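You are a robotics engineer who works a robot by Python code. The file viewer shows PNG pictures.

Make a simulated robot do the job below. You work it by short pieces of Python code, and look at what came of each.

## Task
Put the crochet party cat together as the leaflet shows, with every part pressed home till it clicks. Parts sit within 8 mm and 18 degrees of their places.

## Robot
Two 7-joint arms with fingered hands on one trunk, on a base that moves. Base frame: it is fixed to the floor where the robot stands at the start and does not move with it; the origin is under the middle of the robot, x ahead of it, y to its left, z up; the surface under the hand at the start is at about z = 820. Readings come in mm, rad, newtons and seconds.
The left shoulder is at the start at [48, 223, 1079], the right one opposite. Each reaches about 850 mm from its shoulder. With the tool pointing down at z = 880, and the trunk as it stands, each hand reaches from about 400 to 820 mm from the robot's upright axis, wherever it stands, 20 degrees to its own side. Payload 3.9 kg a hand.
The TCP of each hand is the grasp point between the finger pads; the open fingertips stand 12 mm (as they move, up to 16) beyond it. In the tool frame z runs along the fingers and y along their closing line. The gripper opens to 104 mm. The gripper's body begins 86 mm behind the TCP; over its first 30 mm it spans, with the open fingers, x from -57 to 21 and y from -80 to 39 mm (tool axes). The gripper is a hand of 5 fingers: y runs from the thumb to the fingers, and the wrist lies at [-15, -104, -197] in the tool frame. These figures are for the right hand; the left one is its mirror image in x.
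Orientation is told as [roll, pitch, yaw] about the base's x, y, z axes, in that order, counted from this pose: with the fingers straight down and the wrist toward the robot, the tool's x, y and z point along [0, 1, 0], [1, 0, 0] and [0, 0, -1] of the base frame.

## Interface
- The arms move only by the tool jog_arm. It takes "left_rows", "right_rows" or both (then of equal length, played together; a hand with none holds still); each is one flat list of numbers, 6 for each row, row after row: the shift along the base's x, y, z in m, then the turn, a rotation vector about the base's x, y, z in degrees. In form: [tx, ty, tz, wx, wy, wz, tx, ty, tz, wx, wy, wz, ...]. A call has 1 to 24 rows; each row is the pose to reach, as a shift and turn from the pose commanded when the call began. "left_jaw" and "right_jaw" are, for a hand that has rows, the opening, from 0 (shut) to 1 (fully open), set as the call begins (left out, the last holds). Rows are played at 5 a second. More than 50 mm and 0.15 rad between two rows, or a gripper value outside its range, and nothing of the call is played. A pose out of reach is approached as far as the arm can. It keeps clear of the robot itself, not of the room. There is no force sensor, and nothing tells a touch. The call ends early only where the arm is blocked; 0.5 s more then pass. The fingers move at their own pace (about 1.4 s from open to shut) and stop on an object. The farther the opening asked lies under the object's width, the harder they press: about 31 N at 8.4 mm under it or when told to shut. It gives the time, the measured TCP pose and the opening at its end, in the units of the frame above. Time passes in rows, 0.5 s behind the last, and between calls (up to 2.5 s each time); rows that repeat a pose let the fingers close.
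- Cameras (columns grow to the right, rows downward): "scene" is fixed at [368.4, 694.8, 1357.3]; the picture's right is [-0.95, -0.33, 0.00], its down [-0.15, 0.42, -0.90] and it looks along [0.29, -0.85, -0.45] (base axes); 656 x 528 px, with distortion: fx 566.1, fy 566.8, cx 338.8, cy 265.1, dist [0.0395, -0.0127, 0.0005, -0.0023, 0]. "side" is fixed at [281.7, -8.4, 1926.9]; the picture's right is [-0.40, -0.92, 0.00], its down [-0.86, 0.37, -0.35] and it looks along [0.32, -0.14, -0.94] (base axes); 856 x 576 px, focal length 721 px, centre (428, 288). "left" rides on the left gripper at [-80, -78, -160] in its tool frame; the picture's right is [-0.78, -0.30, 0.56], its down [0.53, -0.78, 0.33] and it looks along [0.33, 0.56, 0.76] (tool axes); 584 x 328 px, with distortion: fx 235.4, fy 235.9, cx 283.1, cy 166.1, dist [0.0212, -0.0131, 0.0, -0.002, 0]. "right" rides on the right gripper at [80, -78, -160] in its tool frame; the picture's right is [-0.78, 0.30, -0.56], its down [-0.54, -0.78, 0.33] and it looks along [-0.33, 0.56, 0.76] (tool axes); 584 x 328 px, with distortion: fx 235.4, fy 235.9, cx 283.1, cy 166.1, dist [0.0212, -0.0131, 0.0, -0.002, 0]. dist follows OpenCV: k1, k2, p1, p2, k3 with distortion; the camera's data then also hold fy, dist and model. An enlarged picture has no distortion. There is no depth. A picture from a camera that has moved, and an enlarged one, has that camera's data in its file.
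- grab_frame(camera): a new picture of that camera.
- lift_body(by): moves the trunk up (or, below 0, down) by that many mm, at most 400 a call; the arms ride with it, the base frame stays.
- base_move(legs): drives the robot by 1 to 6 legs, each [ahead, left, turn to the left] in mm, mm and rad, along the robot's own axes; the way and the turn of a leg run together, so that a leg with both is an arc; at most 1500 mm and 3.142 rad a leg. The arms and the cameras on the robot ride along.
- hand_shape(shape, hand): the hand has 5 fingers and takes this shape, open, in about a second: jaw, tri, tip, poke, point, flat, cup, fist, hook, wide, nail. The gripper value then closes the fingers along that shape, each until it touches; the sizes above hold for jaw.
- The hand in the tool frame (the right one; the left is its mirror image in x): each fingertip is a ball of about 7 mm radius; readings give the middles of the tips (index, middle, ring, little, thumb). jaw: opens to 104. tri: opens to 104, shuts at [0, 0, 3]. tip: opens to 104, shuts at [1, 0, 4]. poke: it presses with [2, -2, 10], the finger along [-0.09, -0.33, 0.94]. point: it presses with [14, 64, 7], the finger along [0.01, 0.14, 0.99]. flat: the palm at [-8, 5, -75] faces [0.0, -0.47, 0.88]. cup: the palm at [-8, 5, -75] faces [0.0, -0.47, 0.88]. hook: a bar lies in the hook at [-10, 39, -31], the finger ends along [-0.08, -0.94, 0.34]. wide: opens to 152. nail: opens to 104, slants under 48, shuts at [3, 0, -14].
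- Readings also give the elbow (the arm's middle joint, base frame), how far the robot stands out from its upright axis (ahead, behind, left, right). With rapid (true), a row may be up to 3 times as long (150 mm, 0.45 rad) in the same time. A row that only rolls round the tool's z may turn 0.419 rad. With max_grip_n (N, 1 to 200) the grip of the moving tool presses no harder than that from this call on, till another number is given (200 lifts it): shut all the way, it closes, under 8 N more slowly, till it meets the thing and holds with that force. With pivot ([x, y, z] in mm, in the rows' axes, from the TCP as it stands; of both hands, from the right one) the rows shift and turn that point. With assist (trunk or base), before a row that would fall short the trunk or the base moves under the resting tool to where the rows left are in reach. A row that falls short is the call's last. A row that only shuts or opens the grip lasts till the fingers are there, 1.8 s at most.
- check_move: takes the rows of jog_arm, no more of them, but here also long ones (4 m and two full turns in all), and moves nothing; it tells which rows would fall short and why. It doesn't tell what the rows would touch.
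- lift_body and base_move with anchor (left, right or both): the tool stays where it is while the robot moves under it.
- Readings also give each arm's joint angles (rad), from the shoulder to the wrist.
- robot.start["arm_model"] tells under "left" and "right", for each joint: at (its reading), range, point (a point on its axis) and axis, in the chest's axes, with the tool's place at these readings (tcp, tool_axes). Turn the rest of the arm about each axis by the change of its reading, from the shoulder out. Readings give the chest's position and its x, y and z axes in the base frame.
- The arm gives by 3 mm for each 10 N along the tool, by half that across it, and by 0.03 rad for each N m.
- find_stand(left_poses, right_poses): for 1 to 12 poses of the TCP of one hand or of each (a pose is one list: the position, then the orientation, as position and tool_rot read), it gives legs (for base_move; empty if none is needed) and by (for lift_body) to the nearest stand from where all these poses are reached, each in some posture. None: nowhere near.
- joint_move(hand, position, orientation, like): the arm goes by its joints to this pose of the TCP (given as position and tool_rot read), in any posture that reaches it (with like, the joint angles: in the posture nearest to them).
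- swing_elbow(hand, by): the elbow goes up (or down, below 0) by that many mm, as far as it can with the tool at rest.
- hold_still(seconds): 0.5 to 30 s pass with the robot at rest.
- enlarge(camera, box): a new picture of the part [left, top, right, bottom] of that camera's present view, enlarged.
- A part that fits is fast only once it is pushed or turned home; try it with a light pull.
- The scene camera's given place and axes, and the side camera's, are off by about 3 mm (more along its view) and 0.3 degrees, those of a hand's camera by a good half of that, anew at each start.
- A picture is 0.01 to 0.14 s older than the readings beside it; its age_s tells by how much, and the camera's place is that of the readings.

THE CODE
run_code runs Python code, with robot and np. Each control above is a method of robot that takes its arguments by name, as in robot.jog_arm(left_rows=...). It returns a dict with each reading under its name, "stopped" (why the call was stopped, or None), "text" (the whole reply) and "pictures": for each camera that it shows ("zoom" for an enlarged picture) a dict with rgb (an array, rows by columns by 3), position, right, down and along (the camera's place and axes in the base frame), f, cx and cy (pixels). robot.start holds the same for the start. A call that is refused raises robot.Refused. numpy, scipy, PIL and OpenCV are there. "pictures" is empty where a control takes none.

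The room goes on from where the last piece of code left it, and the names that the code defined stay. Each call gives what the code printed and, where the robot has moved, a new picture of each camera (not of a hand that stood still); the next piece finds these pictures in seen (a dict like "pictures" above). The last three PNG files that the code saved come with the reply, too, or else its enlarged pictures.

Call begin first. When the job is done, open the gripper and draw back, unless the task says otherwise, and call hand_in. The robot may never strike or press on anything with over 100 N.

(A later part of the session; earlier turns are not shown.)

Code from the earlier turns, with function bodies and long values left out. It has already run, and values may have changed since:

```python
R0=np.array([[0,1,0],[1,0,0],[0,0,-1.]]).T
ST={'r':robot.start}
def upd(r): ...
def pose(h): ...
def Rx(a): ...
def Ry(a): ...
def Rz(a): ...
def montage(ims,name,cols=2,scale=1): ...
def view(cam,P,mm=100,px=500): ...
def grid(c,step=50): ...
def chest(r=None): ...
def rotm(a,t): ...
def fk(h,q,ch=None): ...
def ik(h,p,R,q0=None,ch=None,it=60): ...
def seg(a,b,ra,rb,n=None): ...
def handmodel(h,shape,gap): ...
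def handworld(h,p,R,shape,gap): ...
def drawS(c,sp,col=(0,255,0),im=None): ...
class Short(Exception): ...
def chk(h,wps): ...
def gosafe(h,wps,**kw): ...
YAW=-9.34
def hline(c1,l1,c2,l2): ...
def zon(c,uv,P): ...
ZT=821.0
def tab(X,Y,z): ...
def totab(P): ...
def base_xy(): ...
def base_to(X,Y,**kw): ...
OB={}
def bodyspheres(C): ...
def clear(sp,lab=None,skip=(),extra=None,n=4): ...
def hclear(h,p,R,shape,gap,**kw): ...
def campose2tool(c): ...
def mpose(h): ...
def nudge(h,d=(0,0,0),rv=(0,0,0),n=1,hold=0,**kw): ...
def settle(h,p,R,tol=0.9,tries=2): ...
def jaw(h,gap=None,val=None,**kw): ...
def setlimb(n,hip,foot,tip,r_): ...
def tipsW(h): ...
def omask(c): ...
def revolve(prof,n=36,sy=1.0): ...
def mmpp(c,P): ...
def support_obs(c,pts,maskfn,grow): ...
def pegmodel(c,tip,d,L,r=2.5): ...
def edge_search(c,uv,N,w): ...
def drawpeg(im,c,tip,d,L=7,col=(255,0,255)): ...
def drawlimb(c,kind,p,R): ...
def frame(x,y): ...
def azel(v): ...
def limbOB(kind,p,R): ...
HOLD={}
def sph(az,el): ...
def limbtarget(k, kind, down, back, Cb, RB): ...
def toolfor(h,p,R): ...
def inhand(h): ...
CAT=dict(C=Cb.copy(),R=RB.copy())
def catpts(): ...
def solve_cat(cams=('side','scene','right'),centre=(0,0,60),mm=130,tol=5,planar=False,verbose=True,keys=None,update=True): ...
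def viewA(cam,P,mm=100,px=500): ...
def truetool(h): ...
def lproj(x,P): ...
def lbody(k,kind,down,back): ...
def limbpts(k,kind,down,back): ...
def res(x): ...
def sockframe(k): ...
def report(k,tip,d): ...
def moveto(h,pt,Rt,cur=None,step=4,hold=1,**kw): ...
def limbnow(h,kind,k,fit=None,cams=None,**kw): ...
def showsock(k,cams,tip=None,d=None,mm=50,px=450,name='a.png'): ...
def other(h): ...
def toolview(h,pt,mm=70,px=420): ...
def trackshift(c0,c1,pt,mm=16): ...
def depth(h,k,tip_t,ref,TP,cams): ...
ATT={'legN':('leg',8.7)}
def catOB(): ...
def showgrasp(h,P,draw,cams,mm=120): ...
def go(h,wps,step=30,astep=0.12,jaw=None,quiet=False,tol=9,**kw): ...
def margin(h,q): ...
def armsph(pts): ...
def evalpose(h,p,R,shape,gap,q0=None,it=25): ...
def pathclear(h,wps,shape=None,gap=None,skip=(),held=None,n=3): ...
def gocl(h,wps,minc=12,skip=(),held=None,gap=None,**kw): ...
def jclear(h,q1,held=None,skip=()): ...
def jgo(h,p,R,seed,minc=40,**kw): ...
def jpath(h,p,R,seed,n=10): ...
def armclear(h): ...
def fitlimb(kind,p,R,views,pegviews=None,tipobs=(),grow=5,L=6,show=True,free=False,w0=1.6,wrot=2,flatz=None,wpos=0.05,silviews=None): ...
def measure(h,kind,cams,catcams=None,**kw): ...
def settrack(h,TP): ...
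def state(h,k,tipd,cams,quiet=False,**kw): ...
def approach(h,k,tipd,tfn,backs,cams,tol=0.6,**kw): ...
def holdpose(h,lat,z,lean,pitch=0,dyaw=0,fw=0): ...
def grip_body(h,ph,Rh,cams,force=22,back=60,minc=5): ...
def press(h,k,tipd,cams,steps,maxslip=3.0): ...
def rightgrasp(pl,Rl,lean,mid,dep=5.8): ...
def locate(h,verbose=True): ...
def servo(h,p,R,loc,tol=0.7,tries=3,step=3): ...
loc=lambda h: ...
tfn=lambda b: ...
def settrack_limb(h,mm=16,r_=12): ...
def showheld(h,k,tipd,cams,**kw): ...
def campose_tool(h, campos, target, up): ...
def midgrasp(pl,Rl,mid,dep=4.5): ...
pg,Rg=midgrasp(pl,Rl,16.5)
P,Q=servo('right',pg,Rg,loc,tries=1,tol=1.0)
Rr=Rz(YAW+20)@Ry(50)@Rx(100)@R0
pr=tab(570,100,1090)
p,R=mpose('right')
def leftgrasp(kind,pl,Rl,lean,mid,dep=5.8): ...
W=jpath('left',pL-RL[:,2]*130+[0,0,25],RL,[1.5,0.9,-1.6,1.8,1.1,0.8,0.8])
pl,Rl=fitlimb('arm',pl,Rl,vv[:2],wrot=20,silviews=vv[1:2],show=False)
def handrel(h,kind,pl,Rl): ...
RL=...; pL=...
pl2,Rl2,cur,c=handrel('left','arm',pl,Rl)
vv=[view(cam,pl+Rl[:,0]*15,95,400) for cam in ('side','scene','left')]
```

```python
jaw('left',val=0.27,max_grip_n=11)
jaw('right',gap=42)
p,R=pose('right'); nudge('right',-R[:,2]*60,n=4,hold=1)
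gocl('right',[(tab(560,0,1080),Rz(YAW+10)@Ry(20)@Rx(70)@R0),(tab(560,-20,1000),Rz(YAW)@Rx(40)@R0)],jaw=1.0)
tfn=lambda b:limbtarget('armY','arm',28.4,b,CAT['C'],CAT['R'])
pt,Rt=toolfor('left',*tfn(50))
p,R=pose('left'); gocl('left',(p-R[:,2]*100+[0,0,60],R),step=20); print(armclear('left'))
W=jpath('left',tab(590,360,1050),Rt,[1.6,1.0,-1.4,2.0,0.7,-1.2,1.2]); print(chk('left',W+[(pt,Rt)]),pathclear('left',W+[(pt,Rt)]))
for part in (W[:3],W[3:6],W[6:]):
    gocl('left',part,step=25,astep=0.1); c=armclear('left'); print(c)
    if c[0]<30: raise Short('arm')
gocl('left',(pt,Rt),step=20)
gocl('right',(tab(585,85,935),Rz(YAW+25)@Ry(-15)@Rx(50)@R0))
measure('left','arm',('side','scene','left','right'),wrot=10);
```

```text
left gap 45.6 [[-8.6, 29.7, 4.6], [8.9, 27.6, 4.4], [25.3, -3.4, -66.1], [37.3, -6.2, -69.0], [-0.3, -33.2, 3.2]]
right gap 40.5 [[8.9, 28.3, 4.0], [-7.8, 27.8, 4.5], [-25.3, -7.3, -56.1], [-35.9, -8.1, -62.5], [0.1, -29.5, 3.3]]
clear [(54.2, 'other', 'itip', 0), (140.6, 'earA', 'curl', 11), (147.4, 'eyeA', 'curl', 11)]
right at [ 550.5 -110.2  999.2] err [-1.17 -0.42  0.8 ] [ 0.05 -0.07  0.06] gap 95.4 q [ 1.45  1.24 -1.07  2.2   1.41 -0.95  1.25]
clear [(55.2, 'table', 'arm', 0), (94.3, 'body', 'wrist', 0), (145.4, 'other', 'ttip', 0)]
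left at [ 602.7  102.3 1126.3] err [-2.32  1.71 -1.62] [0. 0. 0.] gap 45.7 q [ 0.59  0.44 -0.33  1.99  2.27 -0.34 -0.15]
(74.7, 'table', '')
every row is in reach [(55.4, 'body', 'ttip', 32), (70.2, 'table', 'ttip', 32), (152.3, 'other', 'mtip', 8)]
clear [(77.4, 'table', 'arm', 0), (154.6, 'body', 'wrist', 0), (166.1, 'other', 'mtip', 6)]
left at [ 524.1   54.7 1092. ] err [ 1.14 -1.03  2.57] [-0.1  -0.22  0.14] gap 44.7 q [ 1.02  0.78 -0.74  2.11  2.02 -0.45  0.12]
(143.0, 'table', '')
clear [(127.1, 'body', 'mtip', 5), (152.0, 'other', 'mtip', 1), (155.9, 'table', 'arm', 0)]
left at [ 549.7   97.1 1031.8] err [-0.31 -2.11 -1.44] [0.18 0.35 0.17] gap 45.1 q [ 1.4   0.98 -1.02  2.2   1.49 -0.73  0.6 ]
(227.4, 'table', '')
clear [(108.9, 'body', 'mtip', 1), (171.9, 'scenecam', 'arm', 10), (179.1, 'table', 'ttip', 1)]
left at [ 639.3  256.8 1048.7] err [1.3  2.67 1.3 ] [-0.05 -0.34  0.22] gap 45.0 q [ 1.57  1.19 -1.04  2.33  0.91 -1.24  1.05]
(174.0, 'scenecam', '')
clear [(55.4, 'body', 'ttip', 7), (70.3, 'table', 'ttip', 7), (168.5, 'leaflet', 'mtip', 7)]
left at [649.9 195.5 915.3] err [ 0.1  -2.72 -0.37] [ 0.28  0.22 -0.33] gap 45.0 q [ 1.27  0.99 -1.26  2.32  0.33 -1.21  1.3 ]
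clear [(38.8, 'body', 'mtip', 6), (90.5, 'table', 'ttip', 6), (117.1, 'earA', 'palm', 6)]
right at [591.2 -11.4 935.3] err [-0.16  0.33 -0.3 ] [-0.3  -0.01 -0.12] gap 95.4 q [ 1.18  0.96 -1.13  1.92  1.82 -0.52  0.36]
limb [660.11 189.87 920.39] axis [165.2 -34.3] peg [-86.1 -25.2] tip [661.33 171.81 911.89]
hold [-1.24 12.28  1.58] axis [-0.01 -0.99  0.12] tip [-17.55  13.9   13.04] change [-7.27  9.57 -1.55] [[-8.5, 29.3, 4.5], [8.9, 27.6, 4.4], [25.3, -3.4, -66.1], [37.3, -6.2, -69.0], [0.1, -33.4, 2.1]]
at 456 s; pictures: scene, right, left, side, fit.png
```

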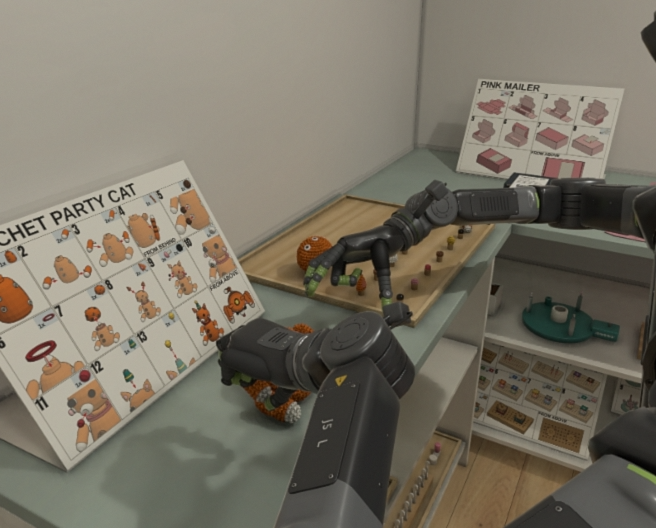

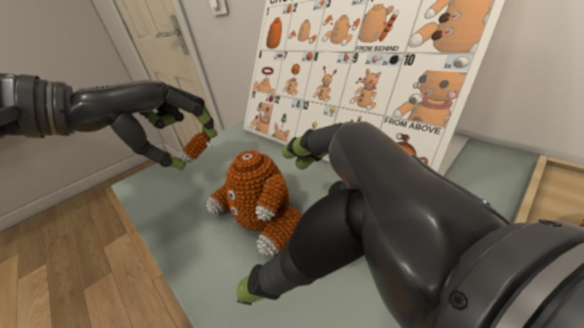

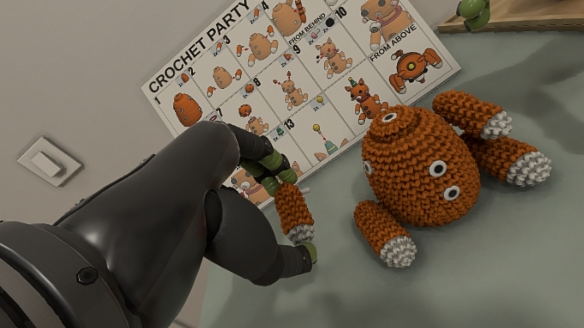

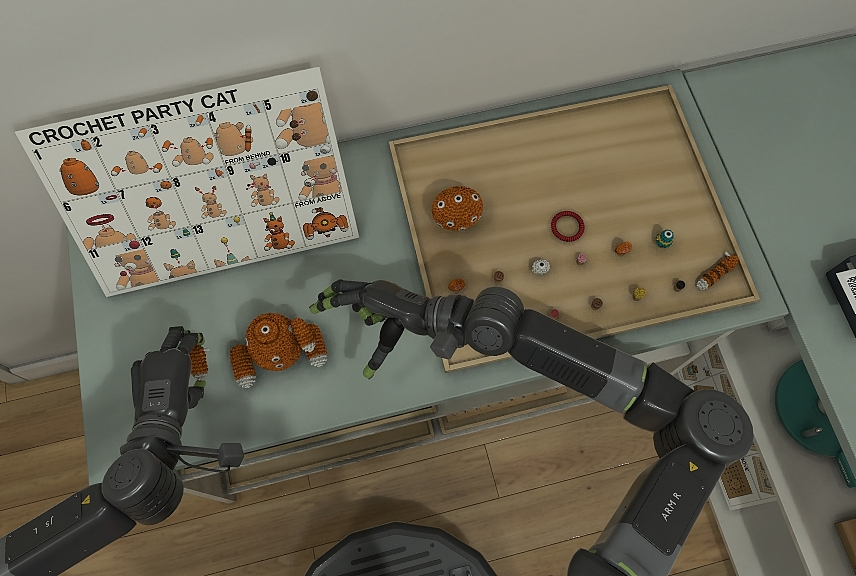

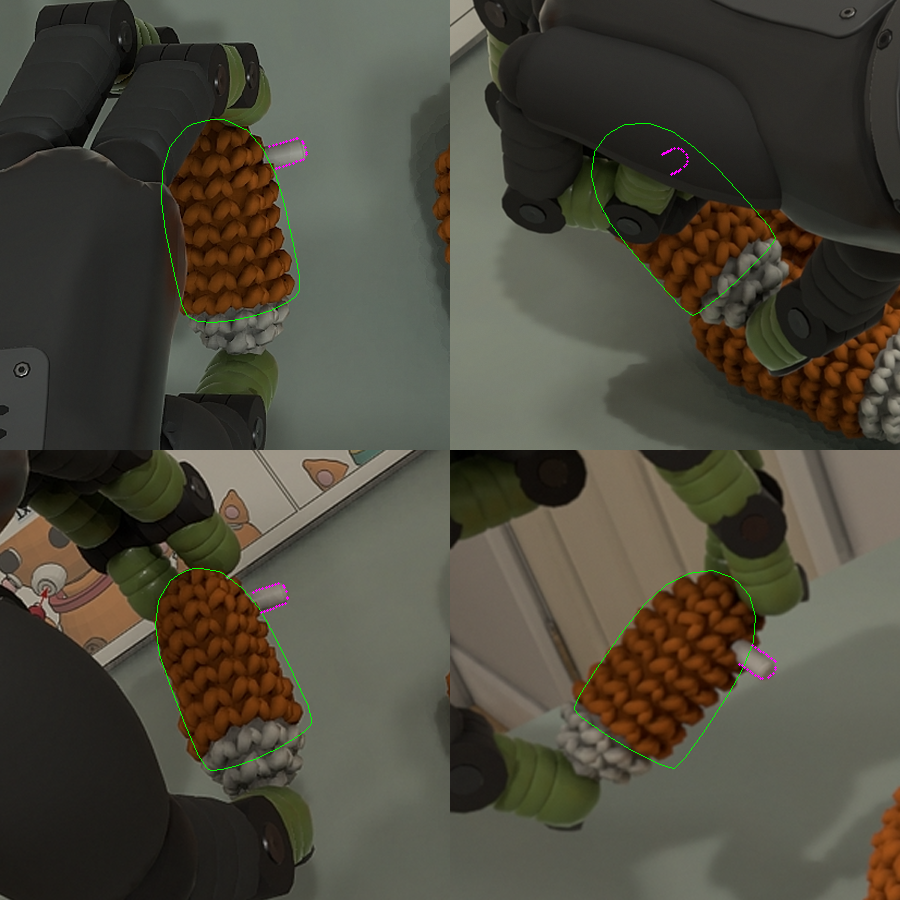

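```python
l=np.radians(26); HOLD['left']=(np.array([-0.3,14.9,5.4]),frame([0,-1,0],[-np.cos(l),0,np.sin(l)]))
measure('left','arm',('side','left','right'),catcams=('side','scene','left','right'),wrot=10,w0=2.2);
```

```text
limb [661.26 190.09 920.33] axis [165.6 -27.5] peg [-91.9 -22.5] tip [660.64 171.63 912.66]
hold [-0.68 13.18  2.05] axis [-0.03 -1.    0.  ] tip [-17.98  13.72  12.07] change [-0.08  4.07 -1.71] [[-8.5, 29.3, 4.5], [8.9, 27.6, 4.4], [25.3, -3.4, -66.1], [37.3, -6.2, -69.0], [0.1, -33.4, 2.1]]
at 460 s; pictures: fit.png
```

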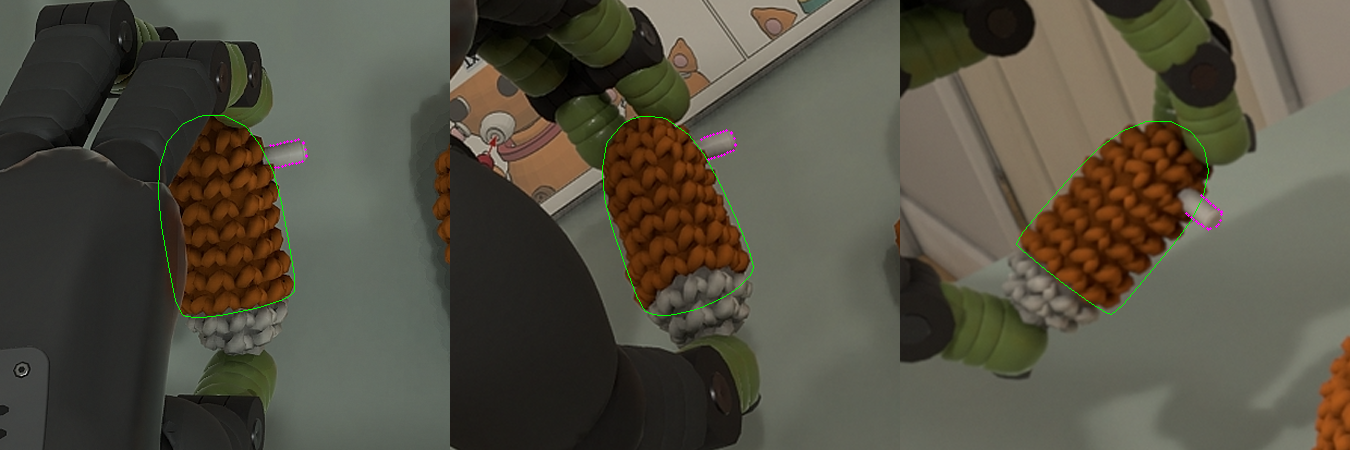

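```python
settrack_limb('left',14,9)
CAMS=('side','scene','left','right')
print(hclear('left',*toolfor('left',*tfn(-9.5)),'tri',48,extra={'other':other('left')}))
moveto('left',*toolfor('left',*tfn(30)),step=5,hold=2)
measure('left','arm',('side','left','right'),catcams=CAMS,wrot=30,w0=1.2,show=False); settrack_limb('left',14,9)
approach('left','armY',20,tfn,[15,3,-3,-5.5],CAMS)
showheld('left','armY',20,('side','left'));
```

```text
[(4.3, 'body', 'itip'), (48.1, 'table', 'ttip'), (103.5, 'other', 'i'), (151.6, 'leaflet', 'mtip')]
limb [663.17 169.7  910.54] axis [162.5 -26.4] peg [-97.1 -20. ] tip [660.84 151.04 903.71]
hold [-0.54 13.16  2.25] axis [-0.02 -1.    0.  ] tip [-17.94  13.63  12.11] change [-0.12 -0.55  0.29] [[-8.5, 29.3, 4.5], [9.1, 26.7, 4.1], [25.3, -3.4, -66.1], [37.3, -6.2, -69.0], [0.4, -34.9, 3.0]]
armY out/side/up [13.76 -0.55  0.06] ang [0.1  0.53] shift [ 0.01 -0.   -0.  ] (1.00) | cat moved [-0.01  0.1   0.17] z 821.7 yaw 173.5 tilt [-0.09  0.07]
armY out/side/up [2.62 0.34 0.48] ang [-0.02 -0.16] shift [ 0.1  -0.17  0.08] (0.98) | cat moved [ 0.04 -0.02 -0.22] z 821.5 yaw 173.5 tilt [-0.07  0.09]
armY out/side/up [-1.01 -0.   -0.63] ang [-1.06 -0.04] shift [-0.04 -0.15  0.13] (0.95) | cat moved [ 0.17 -0.7   1.14] z 822.6 yaw 172.4 tilt [-0.16 -0.08]
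body moved
at 481 s; pictures: scene, left, side, a.png
```

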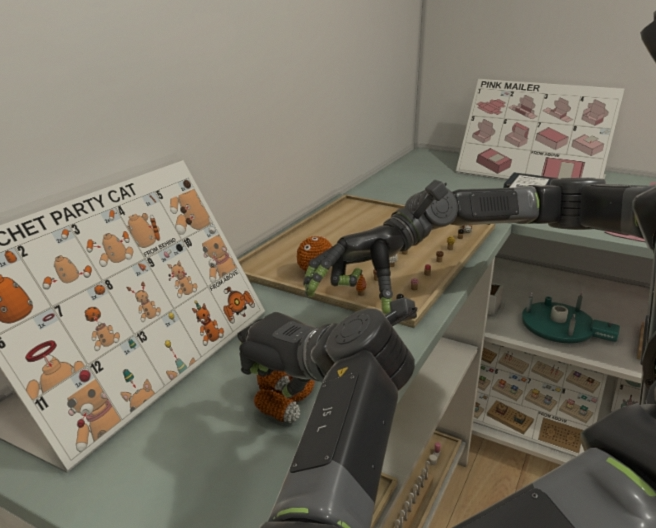

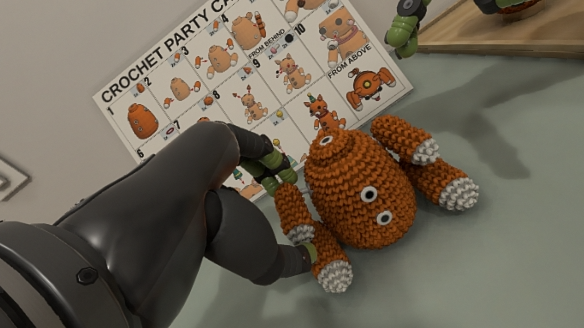

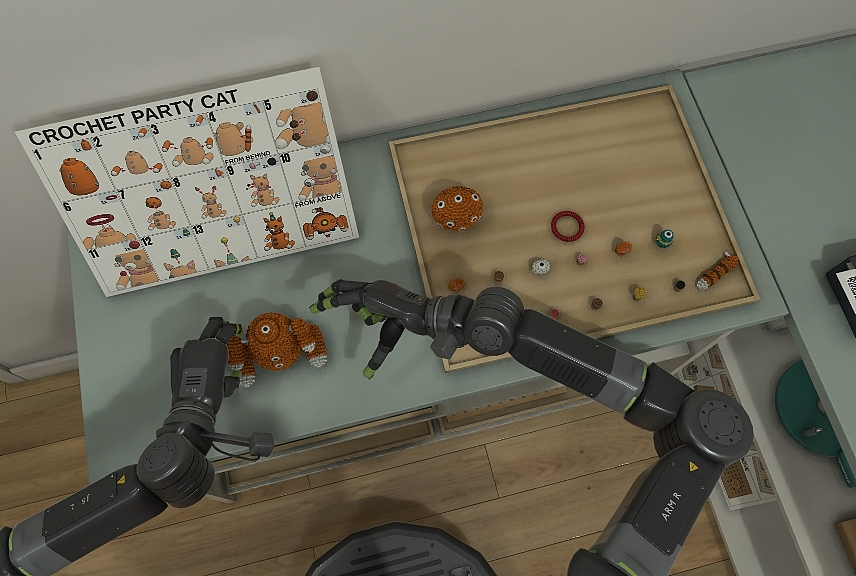

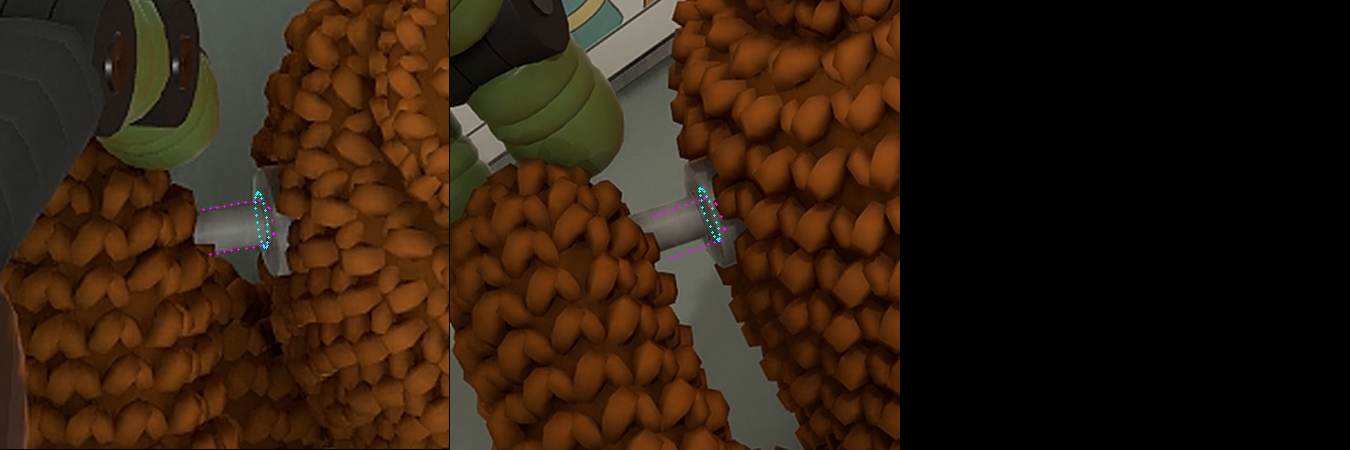

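```python
state('left','armY',20,CAMS,planar=True)
approach('left','armY',20,tfn,[-3.5,-5.5],CAMS,planar=True)
showheld('left','armY',20,('side','left'))
catOB()
for lat,z,lean in [(6,48,20),(6,52,25),(4,50,15),(6,56,30),(8,60,35)]:
    ph,Rh=holdpose('right',lat,z,lean); print(lat,z,lean,hclear('right',ph,Rh,'tri',104,extra={'other':other('right')},n=3),hclear('right',ph,Rh,'tri',76,extra={'limbs':OB['body'][-45:]},n=3))
```

```text
armY out/side/up [-2.04  0.42  0.29] ang [-0.73 -0.12] shift [-0.09 -0.24  0.21] (0.97) | cat moved [ 0.29  0.38 -1.58] z 821.1 yaw 172.7 tilt [-0.  0.]
armY out/side/up [-3.4   0.42  0.14] ang [-1.41 -0.11] shift [-0.3  -0.09  0.2 ] (0.95) | cat moved [ 0.63 -0.38 -0.04] z 821.0 yaw 171.5 tilt [-0.  0.]
armY out/side/up [-5.45  0.31  0.3 ] ang [0.36 0.48] shift [-0.22 -0.09  0.16] (0.97) | cat moved [-0.02 -0.11  0.01] z 821.0 yaw 171.5 tilt [-0.  0.]
6 48 20 [(-11.2, 'body', 'curl'), (37.2, 'table', 'mtip'), (47.7, 'other', 'i')] [(-11.2, 'body', 'curl'), (-11.2, 'limbs', 'curl'), (37.2, 'table', 'mtip')]
6 52 25 [(-10.5, 'body', 'curl'), (40.5, 'table', 'mtip'), (49.7, 'other', 'i')] [(-10.5, 'body', 'curl'), (-10.5, 'limbs', 'curl'), (40.5, 'table', 'mtip')]
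4 50 15 [(-6.7, 'body', 'curl'), (39.9, 'table', 'mtip'), (42.2, 'other', 'i')] [(-6.7, 'body', 'curl'), (-6.7, 'limbs', 'curl'), (39.9, 'table', 'mtip')]
6 56 30 [(-9.7, 'body', 'curl'), (43.9, 'table', 'mtip'), (50.1, 'other', 'itip')] [(-9.7, 'body', 'curl'), (-9.7, 'limbs', 'curl'), (43.9, 'table', 'mtip')]
8 60 35 [(-7.5, 'body', 'curl'), (47.3, 'table', 'mtip'), (50.2, 'other', 'itip')] [(-7.5, 'body', 'curl'), (-7.5, 'limbs', 'curl'), (47.3, 'table', 'mtip')]
at 495 s; pictures: scene, left, side, a.png
```

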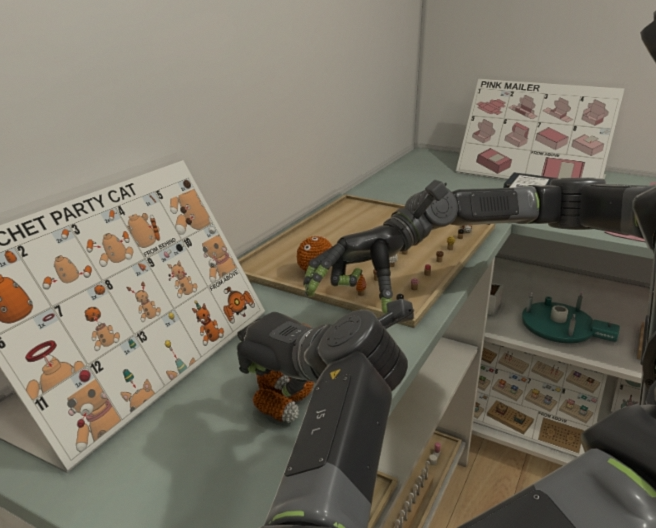

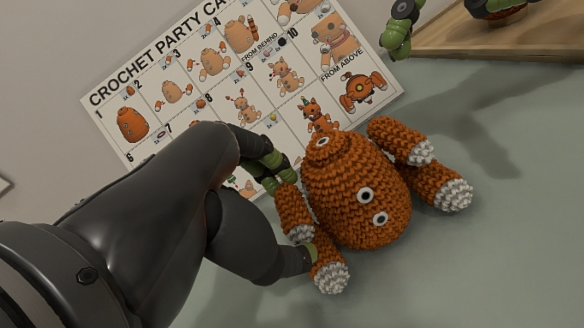

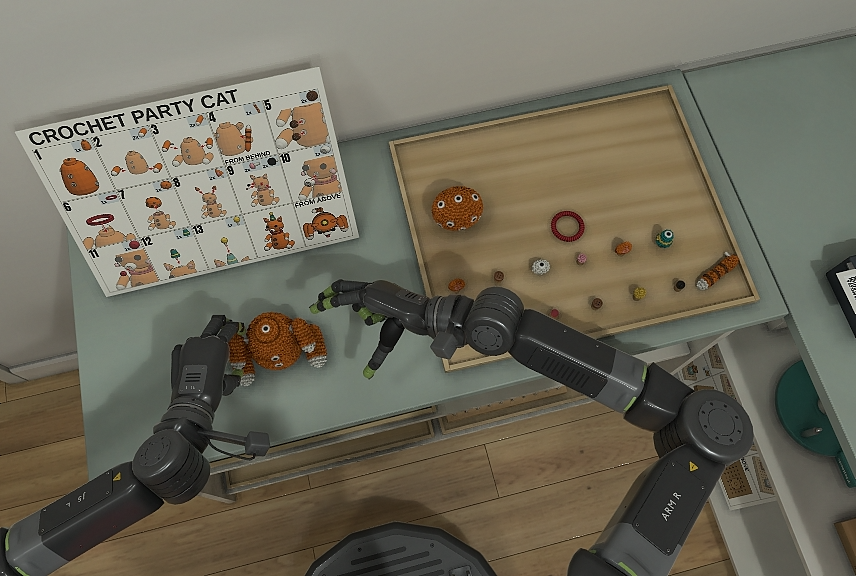

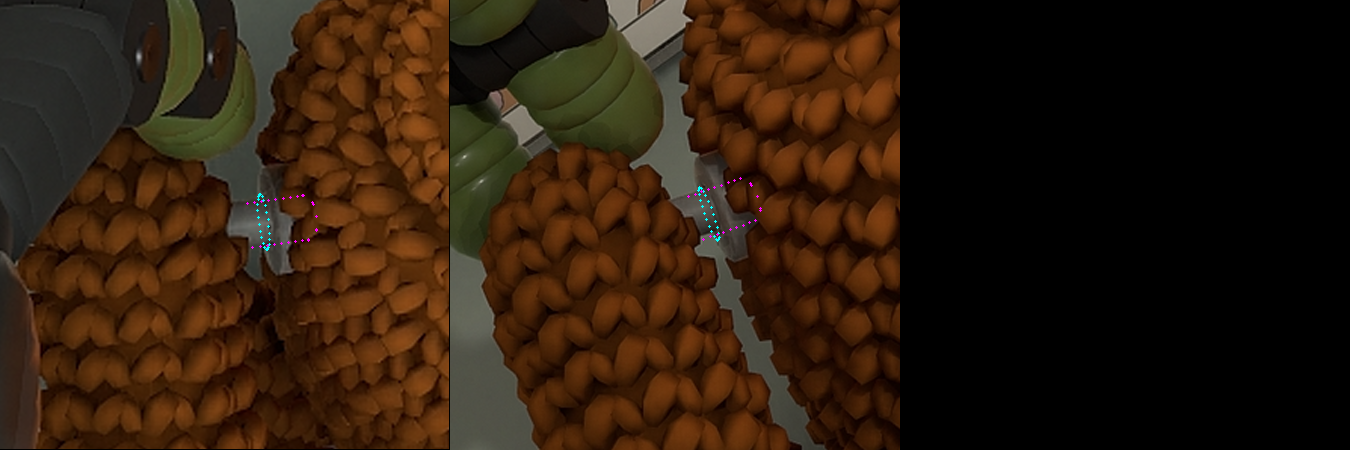

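```python
limbs=np.vstack([limbOB(kind,*limbtarget(k,kind,dn,-9,CAT['C'],CAT['R'])) for k,(kind,dn) in ATT.items()])
for lat,z,lean in [(4,48,20),(4,52,25),(4,52,35),(4,56,45)]:
    ph,Rh=holdpose('right',lat,z,lean); print(lat,z,lean,hclear('right',ph,Rh,'jaw',104,extra={'other':other('right')},n=3),hclear('right',ph,Rh,'jaw',60,extra={'limbs':limbs},skip=('body',),n=1))
```

```text
4 48 20 [(11.6, 'body', 'ttip'), (34.6, 'table', 'rtip'), (46.4, 'other', 'i')] [(20.0, 'limbs', 'r')]
4 52 25 [(12.9, 'body', 'ttip'), (36.3, 'table', 'rtip'), (49.0, 'other', 'i')] [(19.2, 'limbs', 't')]
4 52 35 [(12.5, 'body', 'mtip'), (32.0, 'table', 'rtip'), (50.7, 'other', 'ttip')] [(14.0, 'limbs', 't')]
4 56 45 [(12.6, 'body', 'mtip'), (30.6, 'table', 'ltip'), (50.4, 'other', 'ttip')] [(10.8, 'limbs', 't')]
at 495 s; pictures: none, as the robot has not moved
```

```python
upd(robot.hand_shape(shape='jaw',hand='right'))
ph,Rh=holdpose('right',4,50,25)
gocl('right',(ph-Rh[:,2]*100,Rh),step=20)
grip_body('right',ph,Rh,CAMS,force=18)
state('left','armY',20,CAMS)
press('left','armY',20,CAMS,[1.5,1.5,1.5,1.5,1.5]);
showheld('left','armY',20,('side','left'));
```

```text
clear [(39.0, 'body', 'mtip', 0), (83.6, 'other', 'itip', 5), (98.2, 'table', 'ttip', 0)]
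right at [649.9  38.8 964.5] err [-2.36  0.5  -0.12] [ 0.38 -0.29 -0.02] gap 95.3 q [ 1.64  0.56 -1.33  1.87  1.04 -1.26  1.48]
clear [(34.3, 'body', 'itip', 2), (62.6, 'other', 'itip', 2), (88.7, 'table', 'rtip', 2)]
right at [647.8  56.8 928.9] err [ 2.24 -0.78 -0.77] [-0.3   0.22  0.21] gap 95.3 q [ 1.57  0.52 -1.38  1.89  0.93 -1.22  1.55]
right gap 73.2 [[6.1, 45.5, 4.0], [-11.2, 44.7, 4.1], [-27.5, 38.6, -0.4], [-43.3, 40.8, -11.0], [0.1, -43.2, 3.4]]
right gap 71.8 [[6.1, 45.5, 4.0], [-10.7, 43.7, 3.9], [-27.5, 38.6, -0.4], [-43.3, 40.8, -11.0], [-0.5, -43.3, 2.6]]
armY out/side/up [-4.64 -1.26 -0.77] ang [1.96 0.59] shift [-0.08 -0.05  0.07] (0.95) | cat moved [-1.12 -1.53  0.06] z 822.4 yaw 173.2 tilt [-0.09 -0.12]
  1.5 armY out/side/up [-7.19  0.67  0.67] ang [1.88 0.54] shift [-0.64  0.3   0.06] (0.95) | cat moved [ 0.65 -0.03 -1.74] z 820.7 yaw 173.2 tilt [ 0.05 -0.  ]
  3.0 armY out/side/up [-7.85  0.85  0.67] ang [1.87 0.41] shift [-0.63  0.41 -0.02] (0.93) | cat moved [ 0.3   0.03 -0.51] z 820.2 yaw 173.2 tilt [0.02 0.  ]
  4.5 armY out/side/up [-8.41  0.52  0.49] ang [1.54 0.65] shift [-0.45  0.39 -0.09] (0.93) | cat moved [ 0.08 -1.2   1.01] z 821.2 yaw 173.2 tilt [ 0.01 -0.1 ]
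  6.0 armY out/side/up [-8.36  0.04  0.32] ang [1.52 0.62] shift [-0.03  0.23 -0.15] (0.94) | cat moved [-0.03 -0.27  0.42] z 821.6 yaw 173.2 tilt [-0.   -0.02]
  7.5 armY out/side/up [-8.29 -0.17  0.19] ang [1.31 0.46] shift [ 0.26  0.23 -0.28] (0.94) | cat moved [ 0.08 -0.72 -0.35] z 821.3 yaw 173.2 tilt [ 0.01 -0.06]
at 516 s; pictures: scene, right, left, side, a.png
```

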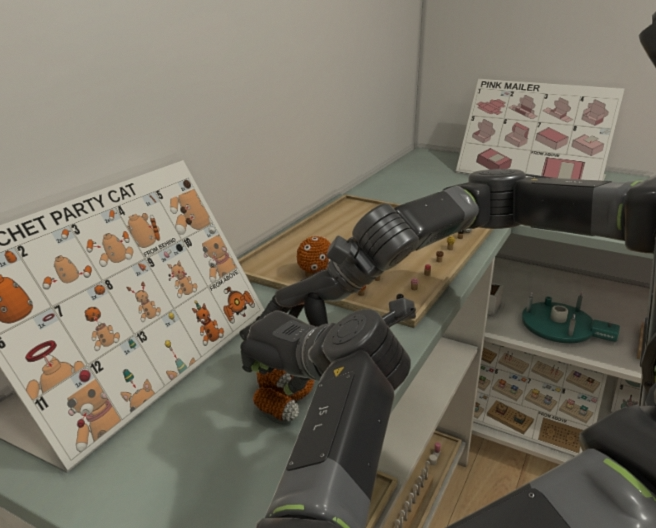

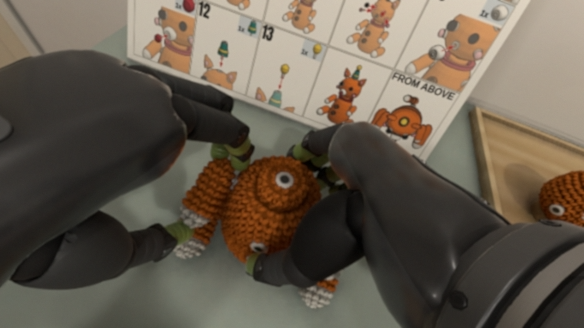

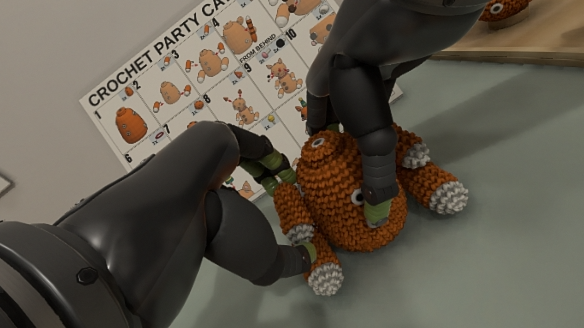

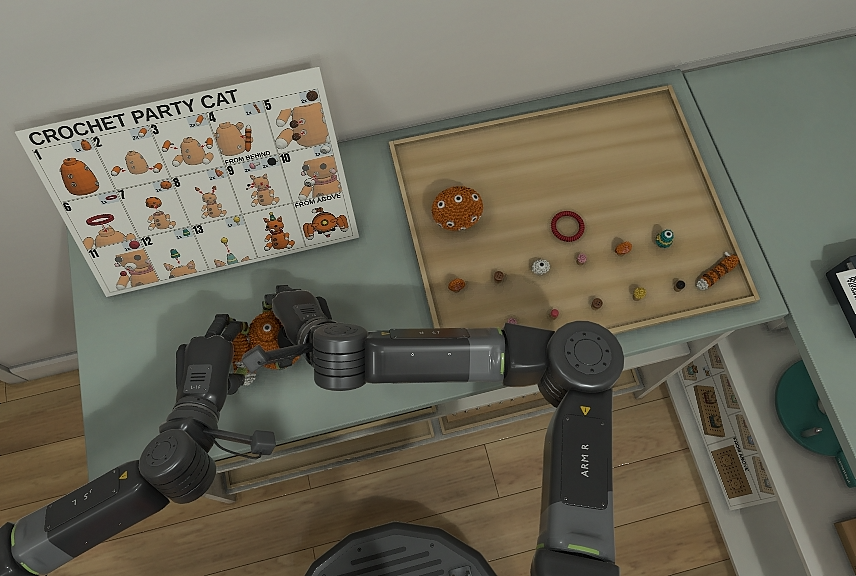

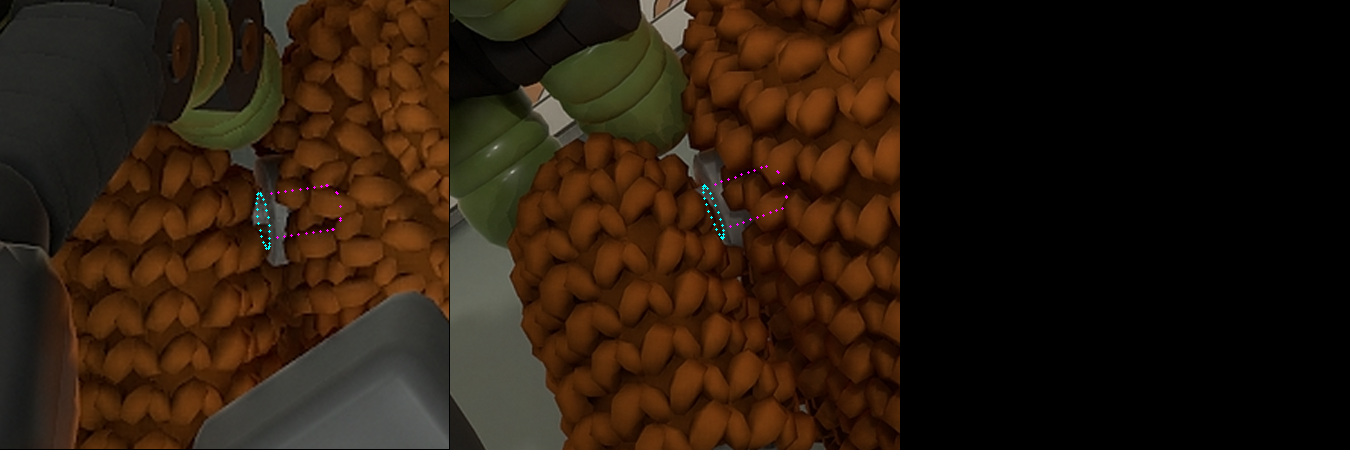

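```python
press('left','armY',20,CAMS,[-4.5,-1.5,-1.5,-1.5]);
showheld('left','armY',20,('side','left'));
```

```text
-4.5 armY out/side/up [-8.73  1.07  0.14] ang [1.59 0.26] shift [-0.68  0.51 -0.08] (0.90) | cat moved [-0.27  0.65 -0.33] z 820.9 yaw 173.2 tilt [-0.02  0.05]
 -6.0 armY out/side/up [-9.08  0.4  -0.14] ang [1.76 0.37] shift [-0.89  0.57 -0.03] (0.91) | cat moved [-0.29  1.14  0.2 ] z 821.1 yaw 173.2 tilt [-0.02  0.09]
 -7.5 armY out/side/up [-8.83  0.36 -0.17] ang [1.8  0.31] shift [-0.9   0.47  0.06] (0.90) | cat moved [-0.15  0.62  0.6 ] z 821.7 yaw 173.2 tilt [-0.01  0.05]
 -9.0 armY out/side/up [-8.97 -0.41 -0.3 ] ang [1.86 0.37] shift [-0.98  0.44  0.11] (0.92) | cat moved [-0.2   0.4   0.54] z 822.3 yaw 173.2 tilt [-0.02  0.03]
at 518 s; pictures: scene, left, side, a.png
```

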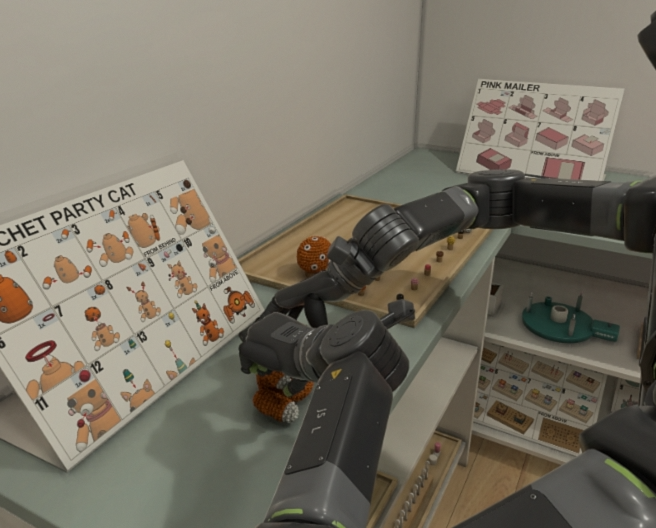

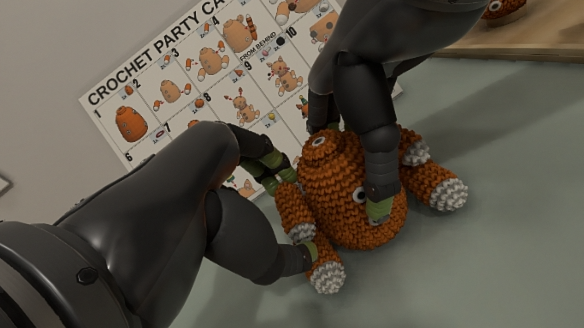

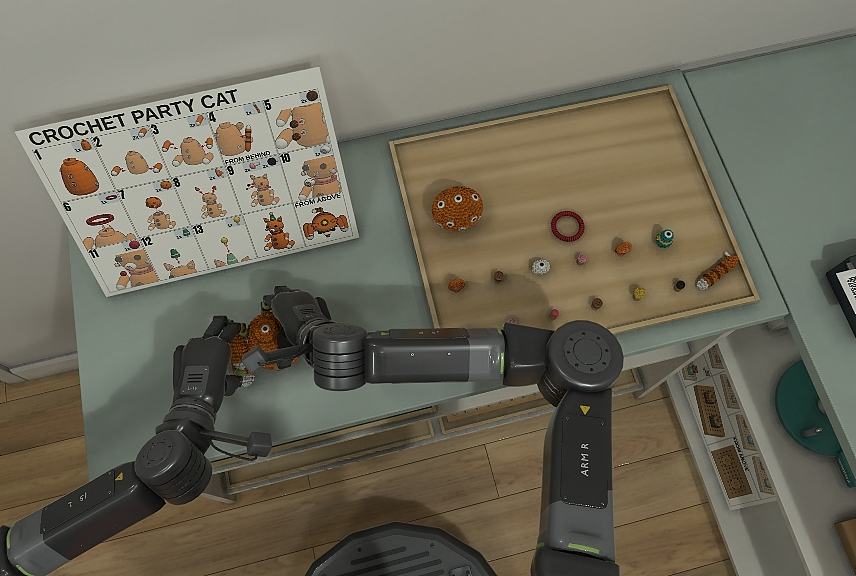

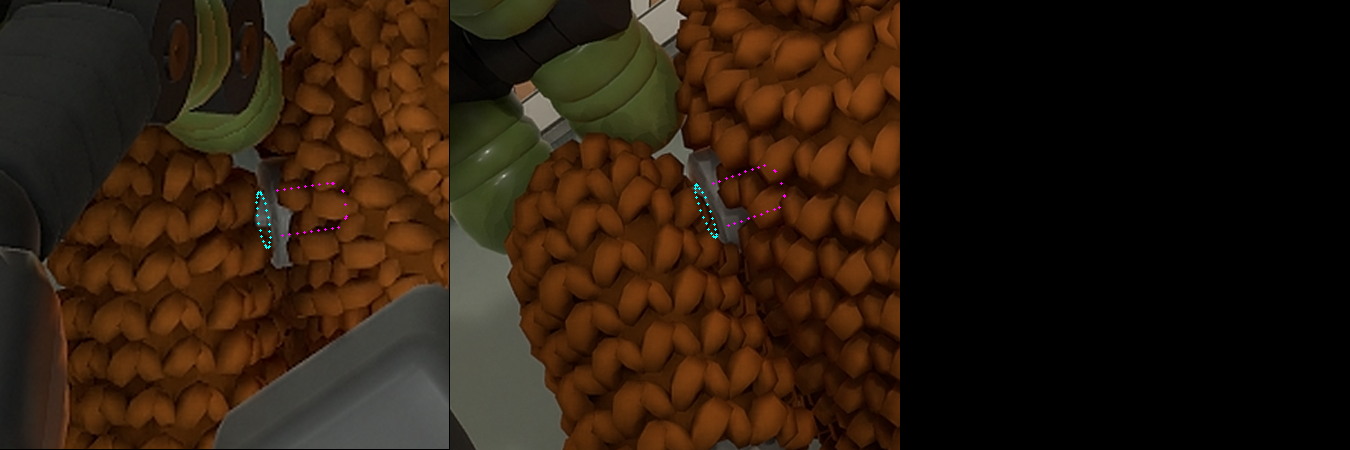

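```python
n=sockframe('armY')[1][:,0]
nudge('left',-n*4,n=2)
jaw('left',gap=66)
p,R=pose('left'); nudge('left',-R[:,2]*50+n*25,n=4)
ATT['armY']=('arm',28.4); catOB()
gocl('left',[(tab(560,430,980),Rz(YAW)@Rx(-25)@R0),(tab(400,720,920),Rz(20)@R0)])
def tailgraspL(beta,x0=2,dep=5):
    b=np.radians(beta); zt=np.array([-np.sin(b),np.cos(b),0]); yt=np.array([0,0,1.]); R=np.c_[np.cross(yt,zt),yt,zt]
    return np.array([x0,0,0])-zt*dep,R
def hh(a,b): return (np.linalg.norm(a[:,None,:3]-b[None,:,:3],axis=2)-a[:,None,3]-b[None,:,3]).min()
tailS=limbOB('tail',np.zeros(3),np.eye(3))
for beta in (40,50):
    Ls=[handworld('left',tailgraspL(beta)[0]-tailgraspL(beta)[1][:,2]*s_,tailgraspL(beta)[1],'tip',34)[0] for s_ in (0,20,40)]; Ls=np.vstack(Ls)
    print('beta',beta,'tail clear',hh(Ls,tailS).round(1))
    for sg in (1,-1):
        for x0 in (45,58):
            o=[]
            for tilt in (-20,0,20):
                zt=Ry(tilt)@[0,0,1.]; yt=np.array([0,sg,0.]); R=np.c_[np.cross(yt,zt),yt,zt]
                o.append(hh(Ls,handworld('right',np.array([x0,0,0])-zt*4,R,'tri',30)[0]).round(0))
            print('  mid',sg,x0,o)
        o=[]
        for lean in (-20,0,20):
            zt=Rx(-lean)@[0,0,1.]; yt=np.array([sg,0,0.]); R=np.c_[np.cross(yt,zt),yt,zt]
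            o.append(hh(Ls,handworld('right',np.array([33,0,0])-zt*5,R,'tri',92)[0]).round(0))
        print('  end',sg,o)
```

```text
left gap 67.4 [[-9.7, 41.3, 4.4], [8.8, 41.0, 4.8], [25.2, -7.5, -57.1], [36.5, -8.2, -61.9], [0.8, -40.4, 3.9]]
clear [(58.7, 'body', 'itip', 0), (80.6, 'other', 'palm', 0), (102.0, 'table', 'ttip', 0)]
left at [510.7 645.1 919.4] err [0.85 0.44 0.6 ] [-0.08 -0.27 -0.11] gap 66.8 q [ 1.38  2.12 -1.3   2.09  1.35 -0.94  0.63]
beta 40 tail clear 6.6
  mid 1 45 [np.float64(-2.0), np.float64(-12.0), np.float64(-17.0)]
  mid 1 58 [np.float64(-2.0), np.float64(-2.0), np.float64(-13.0)]
  end 1 [np.float64(11.0), np.float64(9.0), np.float64(10.0)]
  mid -1 45 [np.float64(-8.0), np.float64(-15.0), np.float64(-15.0)]
  mid -1 58 [np.float64(1.0), np.float64(-9.0), np.float64(-16.0)]
  end -1 [np.float64(5.0), np.float64(-8.0), np.float64(-15.0)]
beta 50 tail clear 6.6
  mid 1 45 [np.float64(-13.0), np.float64(-20.0), np.float64(-14.0)]
  mid 1 58 [np.float64(-6.0), np.float64(-13.0), np.float64(-22.0)]
  end 1 [np.float64(11.0), np.float64(9.0), np.float64(6.0)]
  mid -1 45 [np.float64(-17.0), np.float64(-16.0), np.float64(-18.0)]
  mid -1 58 [np.float64(-11.0), np.float64(-17.0), np.float64(-16.0)]
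  end -1 [np.float64(3.0), np.float64(-6.0), np.float64(-6.0)]
at 527 s; pictures: scene, left, side
```

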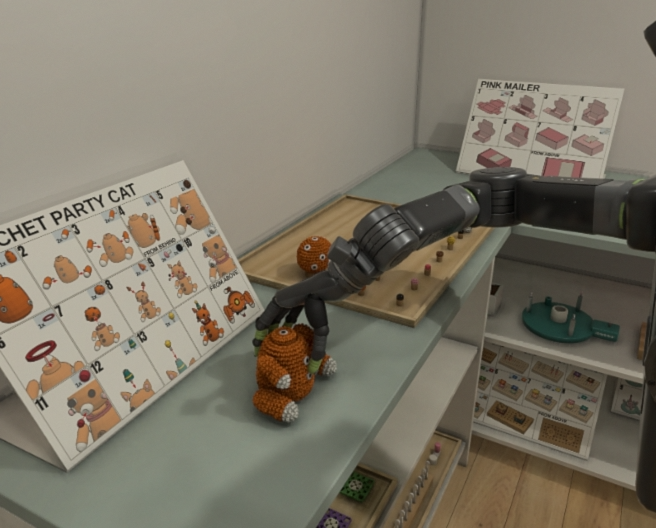

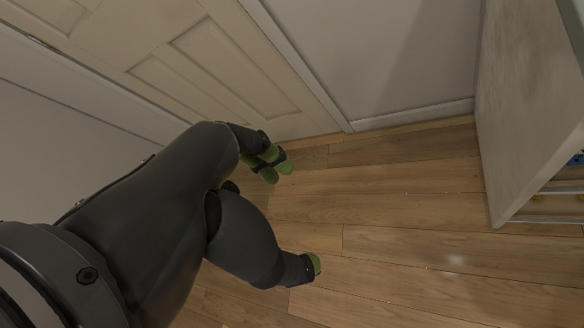

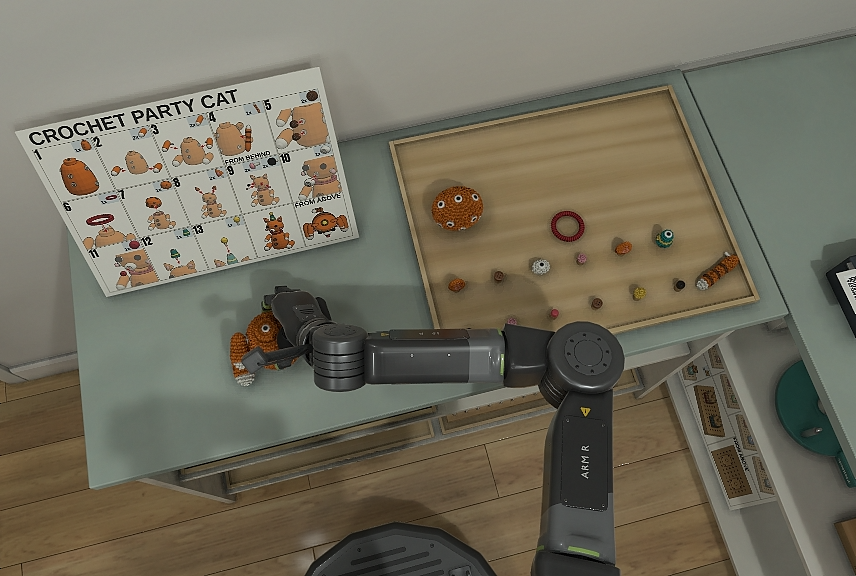

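```python
solve_cat(('side','scene','right'))
p,R=truetool('right'); C0=CAT['C'].copy(); Rc0=CAT['R'].copy()
C1=tab(612,200,ZT); dyaw=(YAW+270)-azel(Rc0[:,0])[0]
def carried(f,dz): 
    Q=Rz(dyaw*f); return C0+(C1-C0)*f+[0,0,dz]+Q@(p-C0),Q@R
wps=[carried(0,8)]+[carried(f,8) for f in (0.25,0.5,0.75,1)]+[carried(1,2)]
print(dyaw,chk('right',wps),pathclear('right',wps,skip=('body',)))
```

```text
cat [655.29  86.38 821.1 ] yaw 173.2 tilt [ 0.08 -0.04] moved [ 0.96 -0.42 -1.17] sd [2.82 2.82 0.11] obs {'side': ['neck'], 'scene': ['neck'], 'right': ['neck']} rms 0.04
87.46000000000004 every row is in reach [(37.1, 'table', 'rtip', 17), (104.6, 'leaflet', 'ltip', 7), (134.0, 'eyeA', 'arm', 12)]
at 527 s; pictures: scene, side, 1370_zoom.png, 1371_zoom.png, 1372_zoom.png
```

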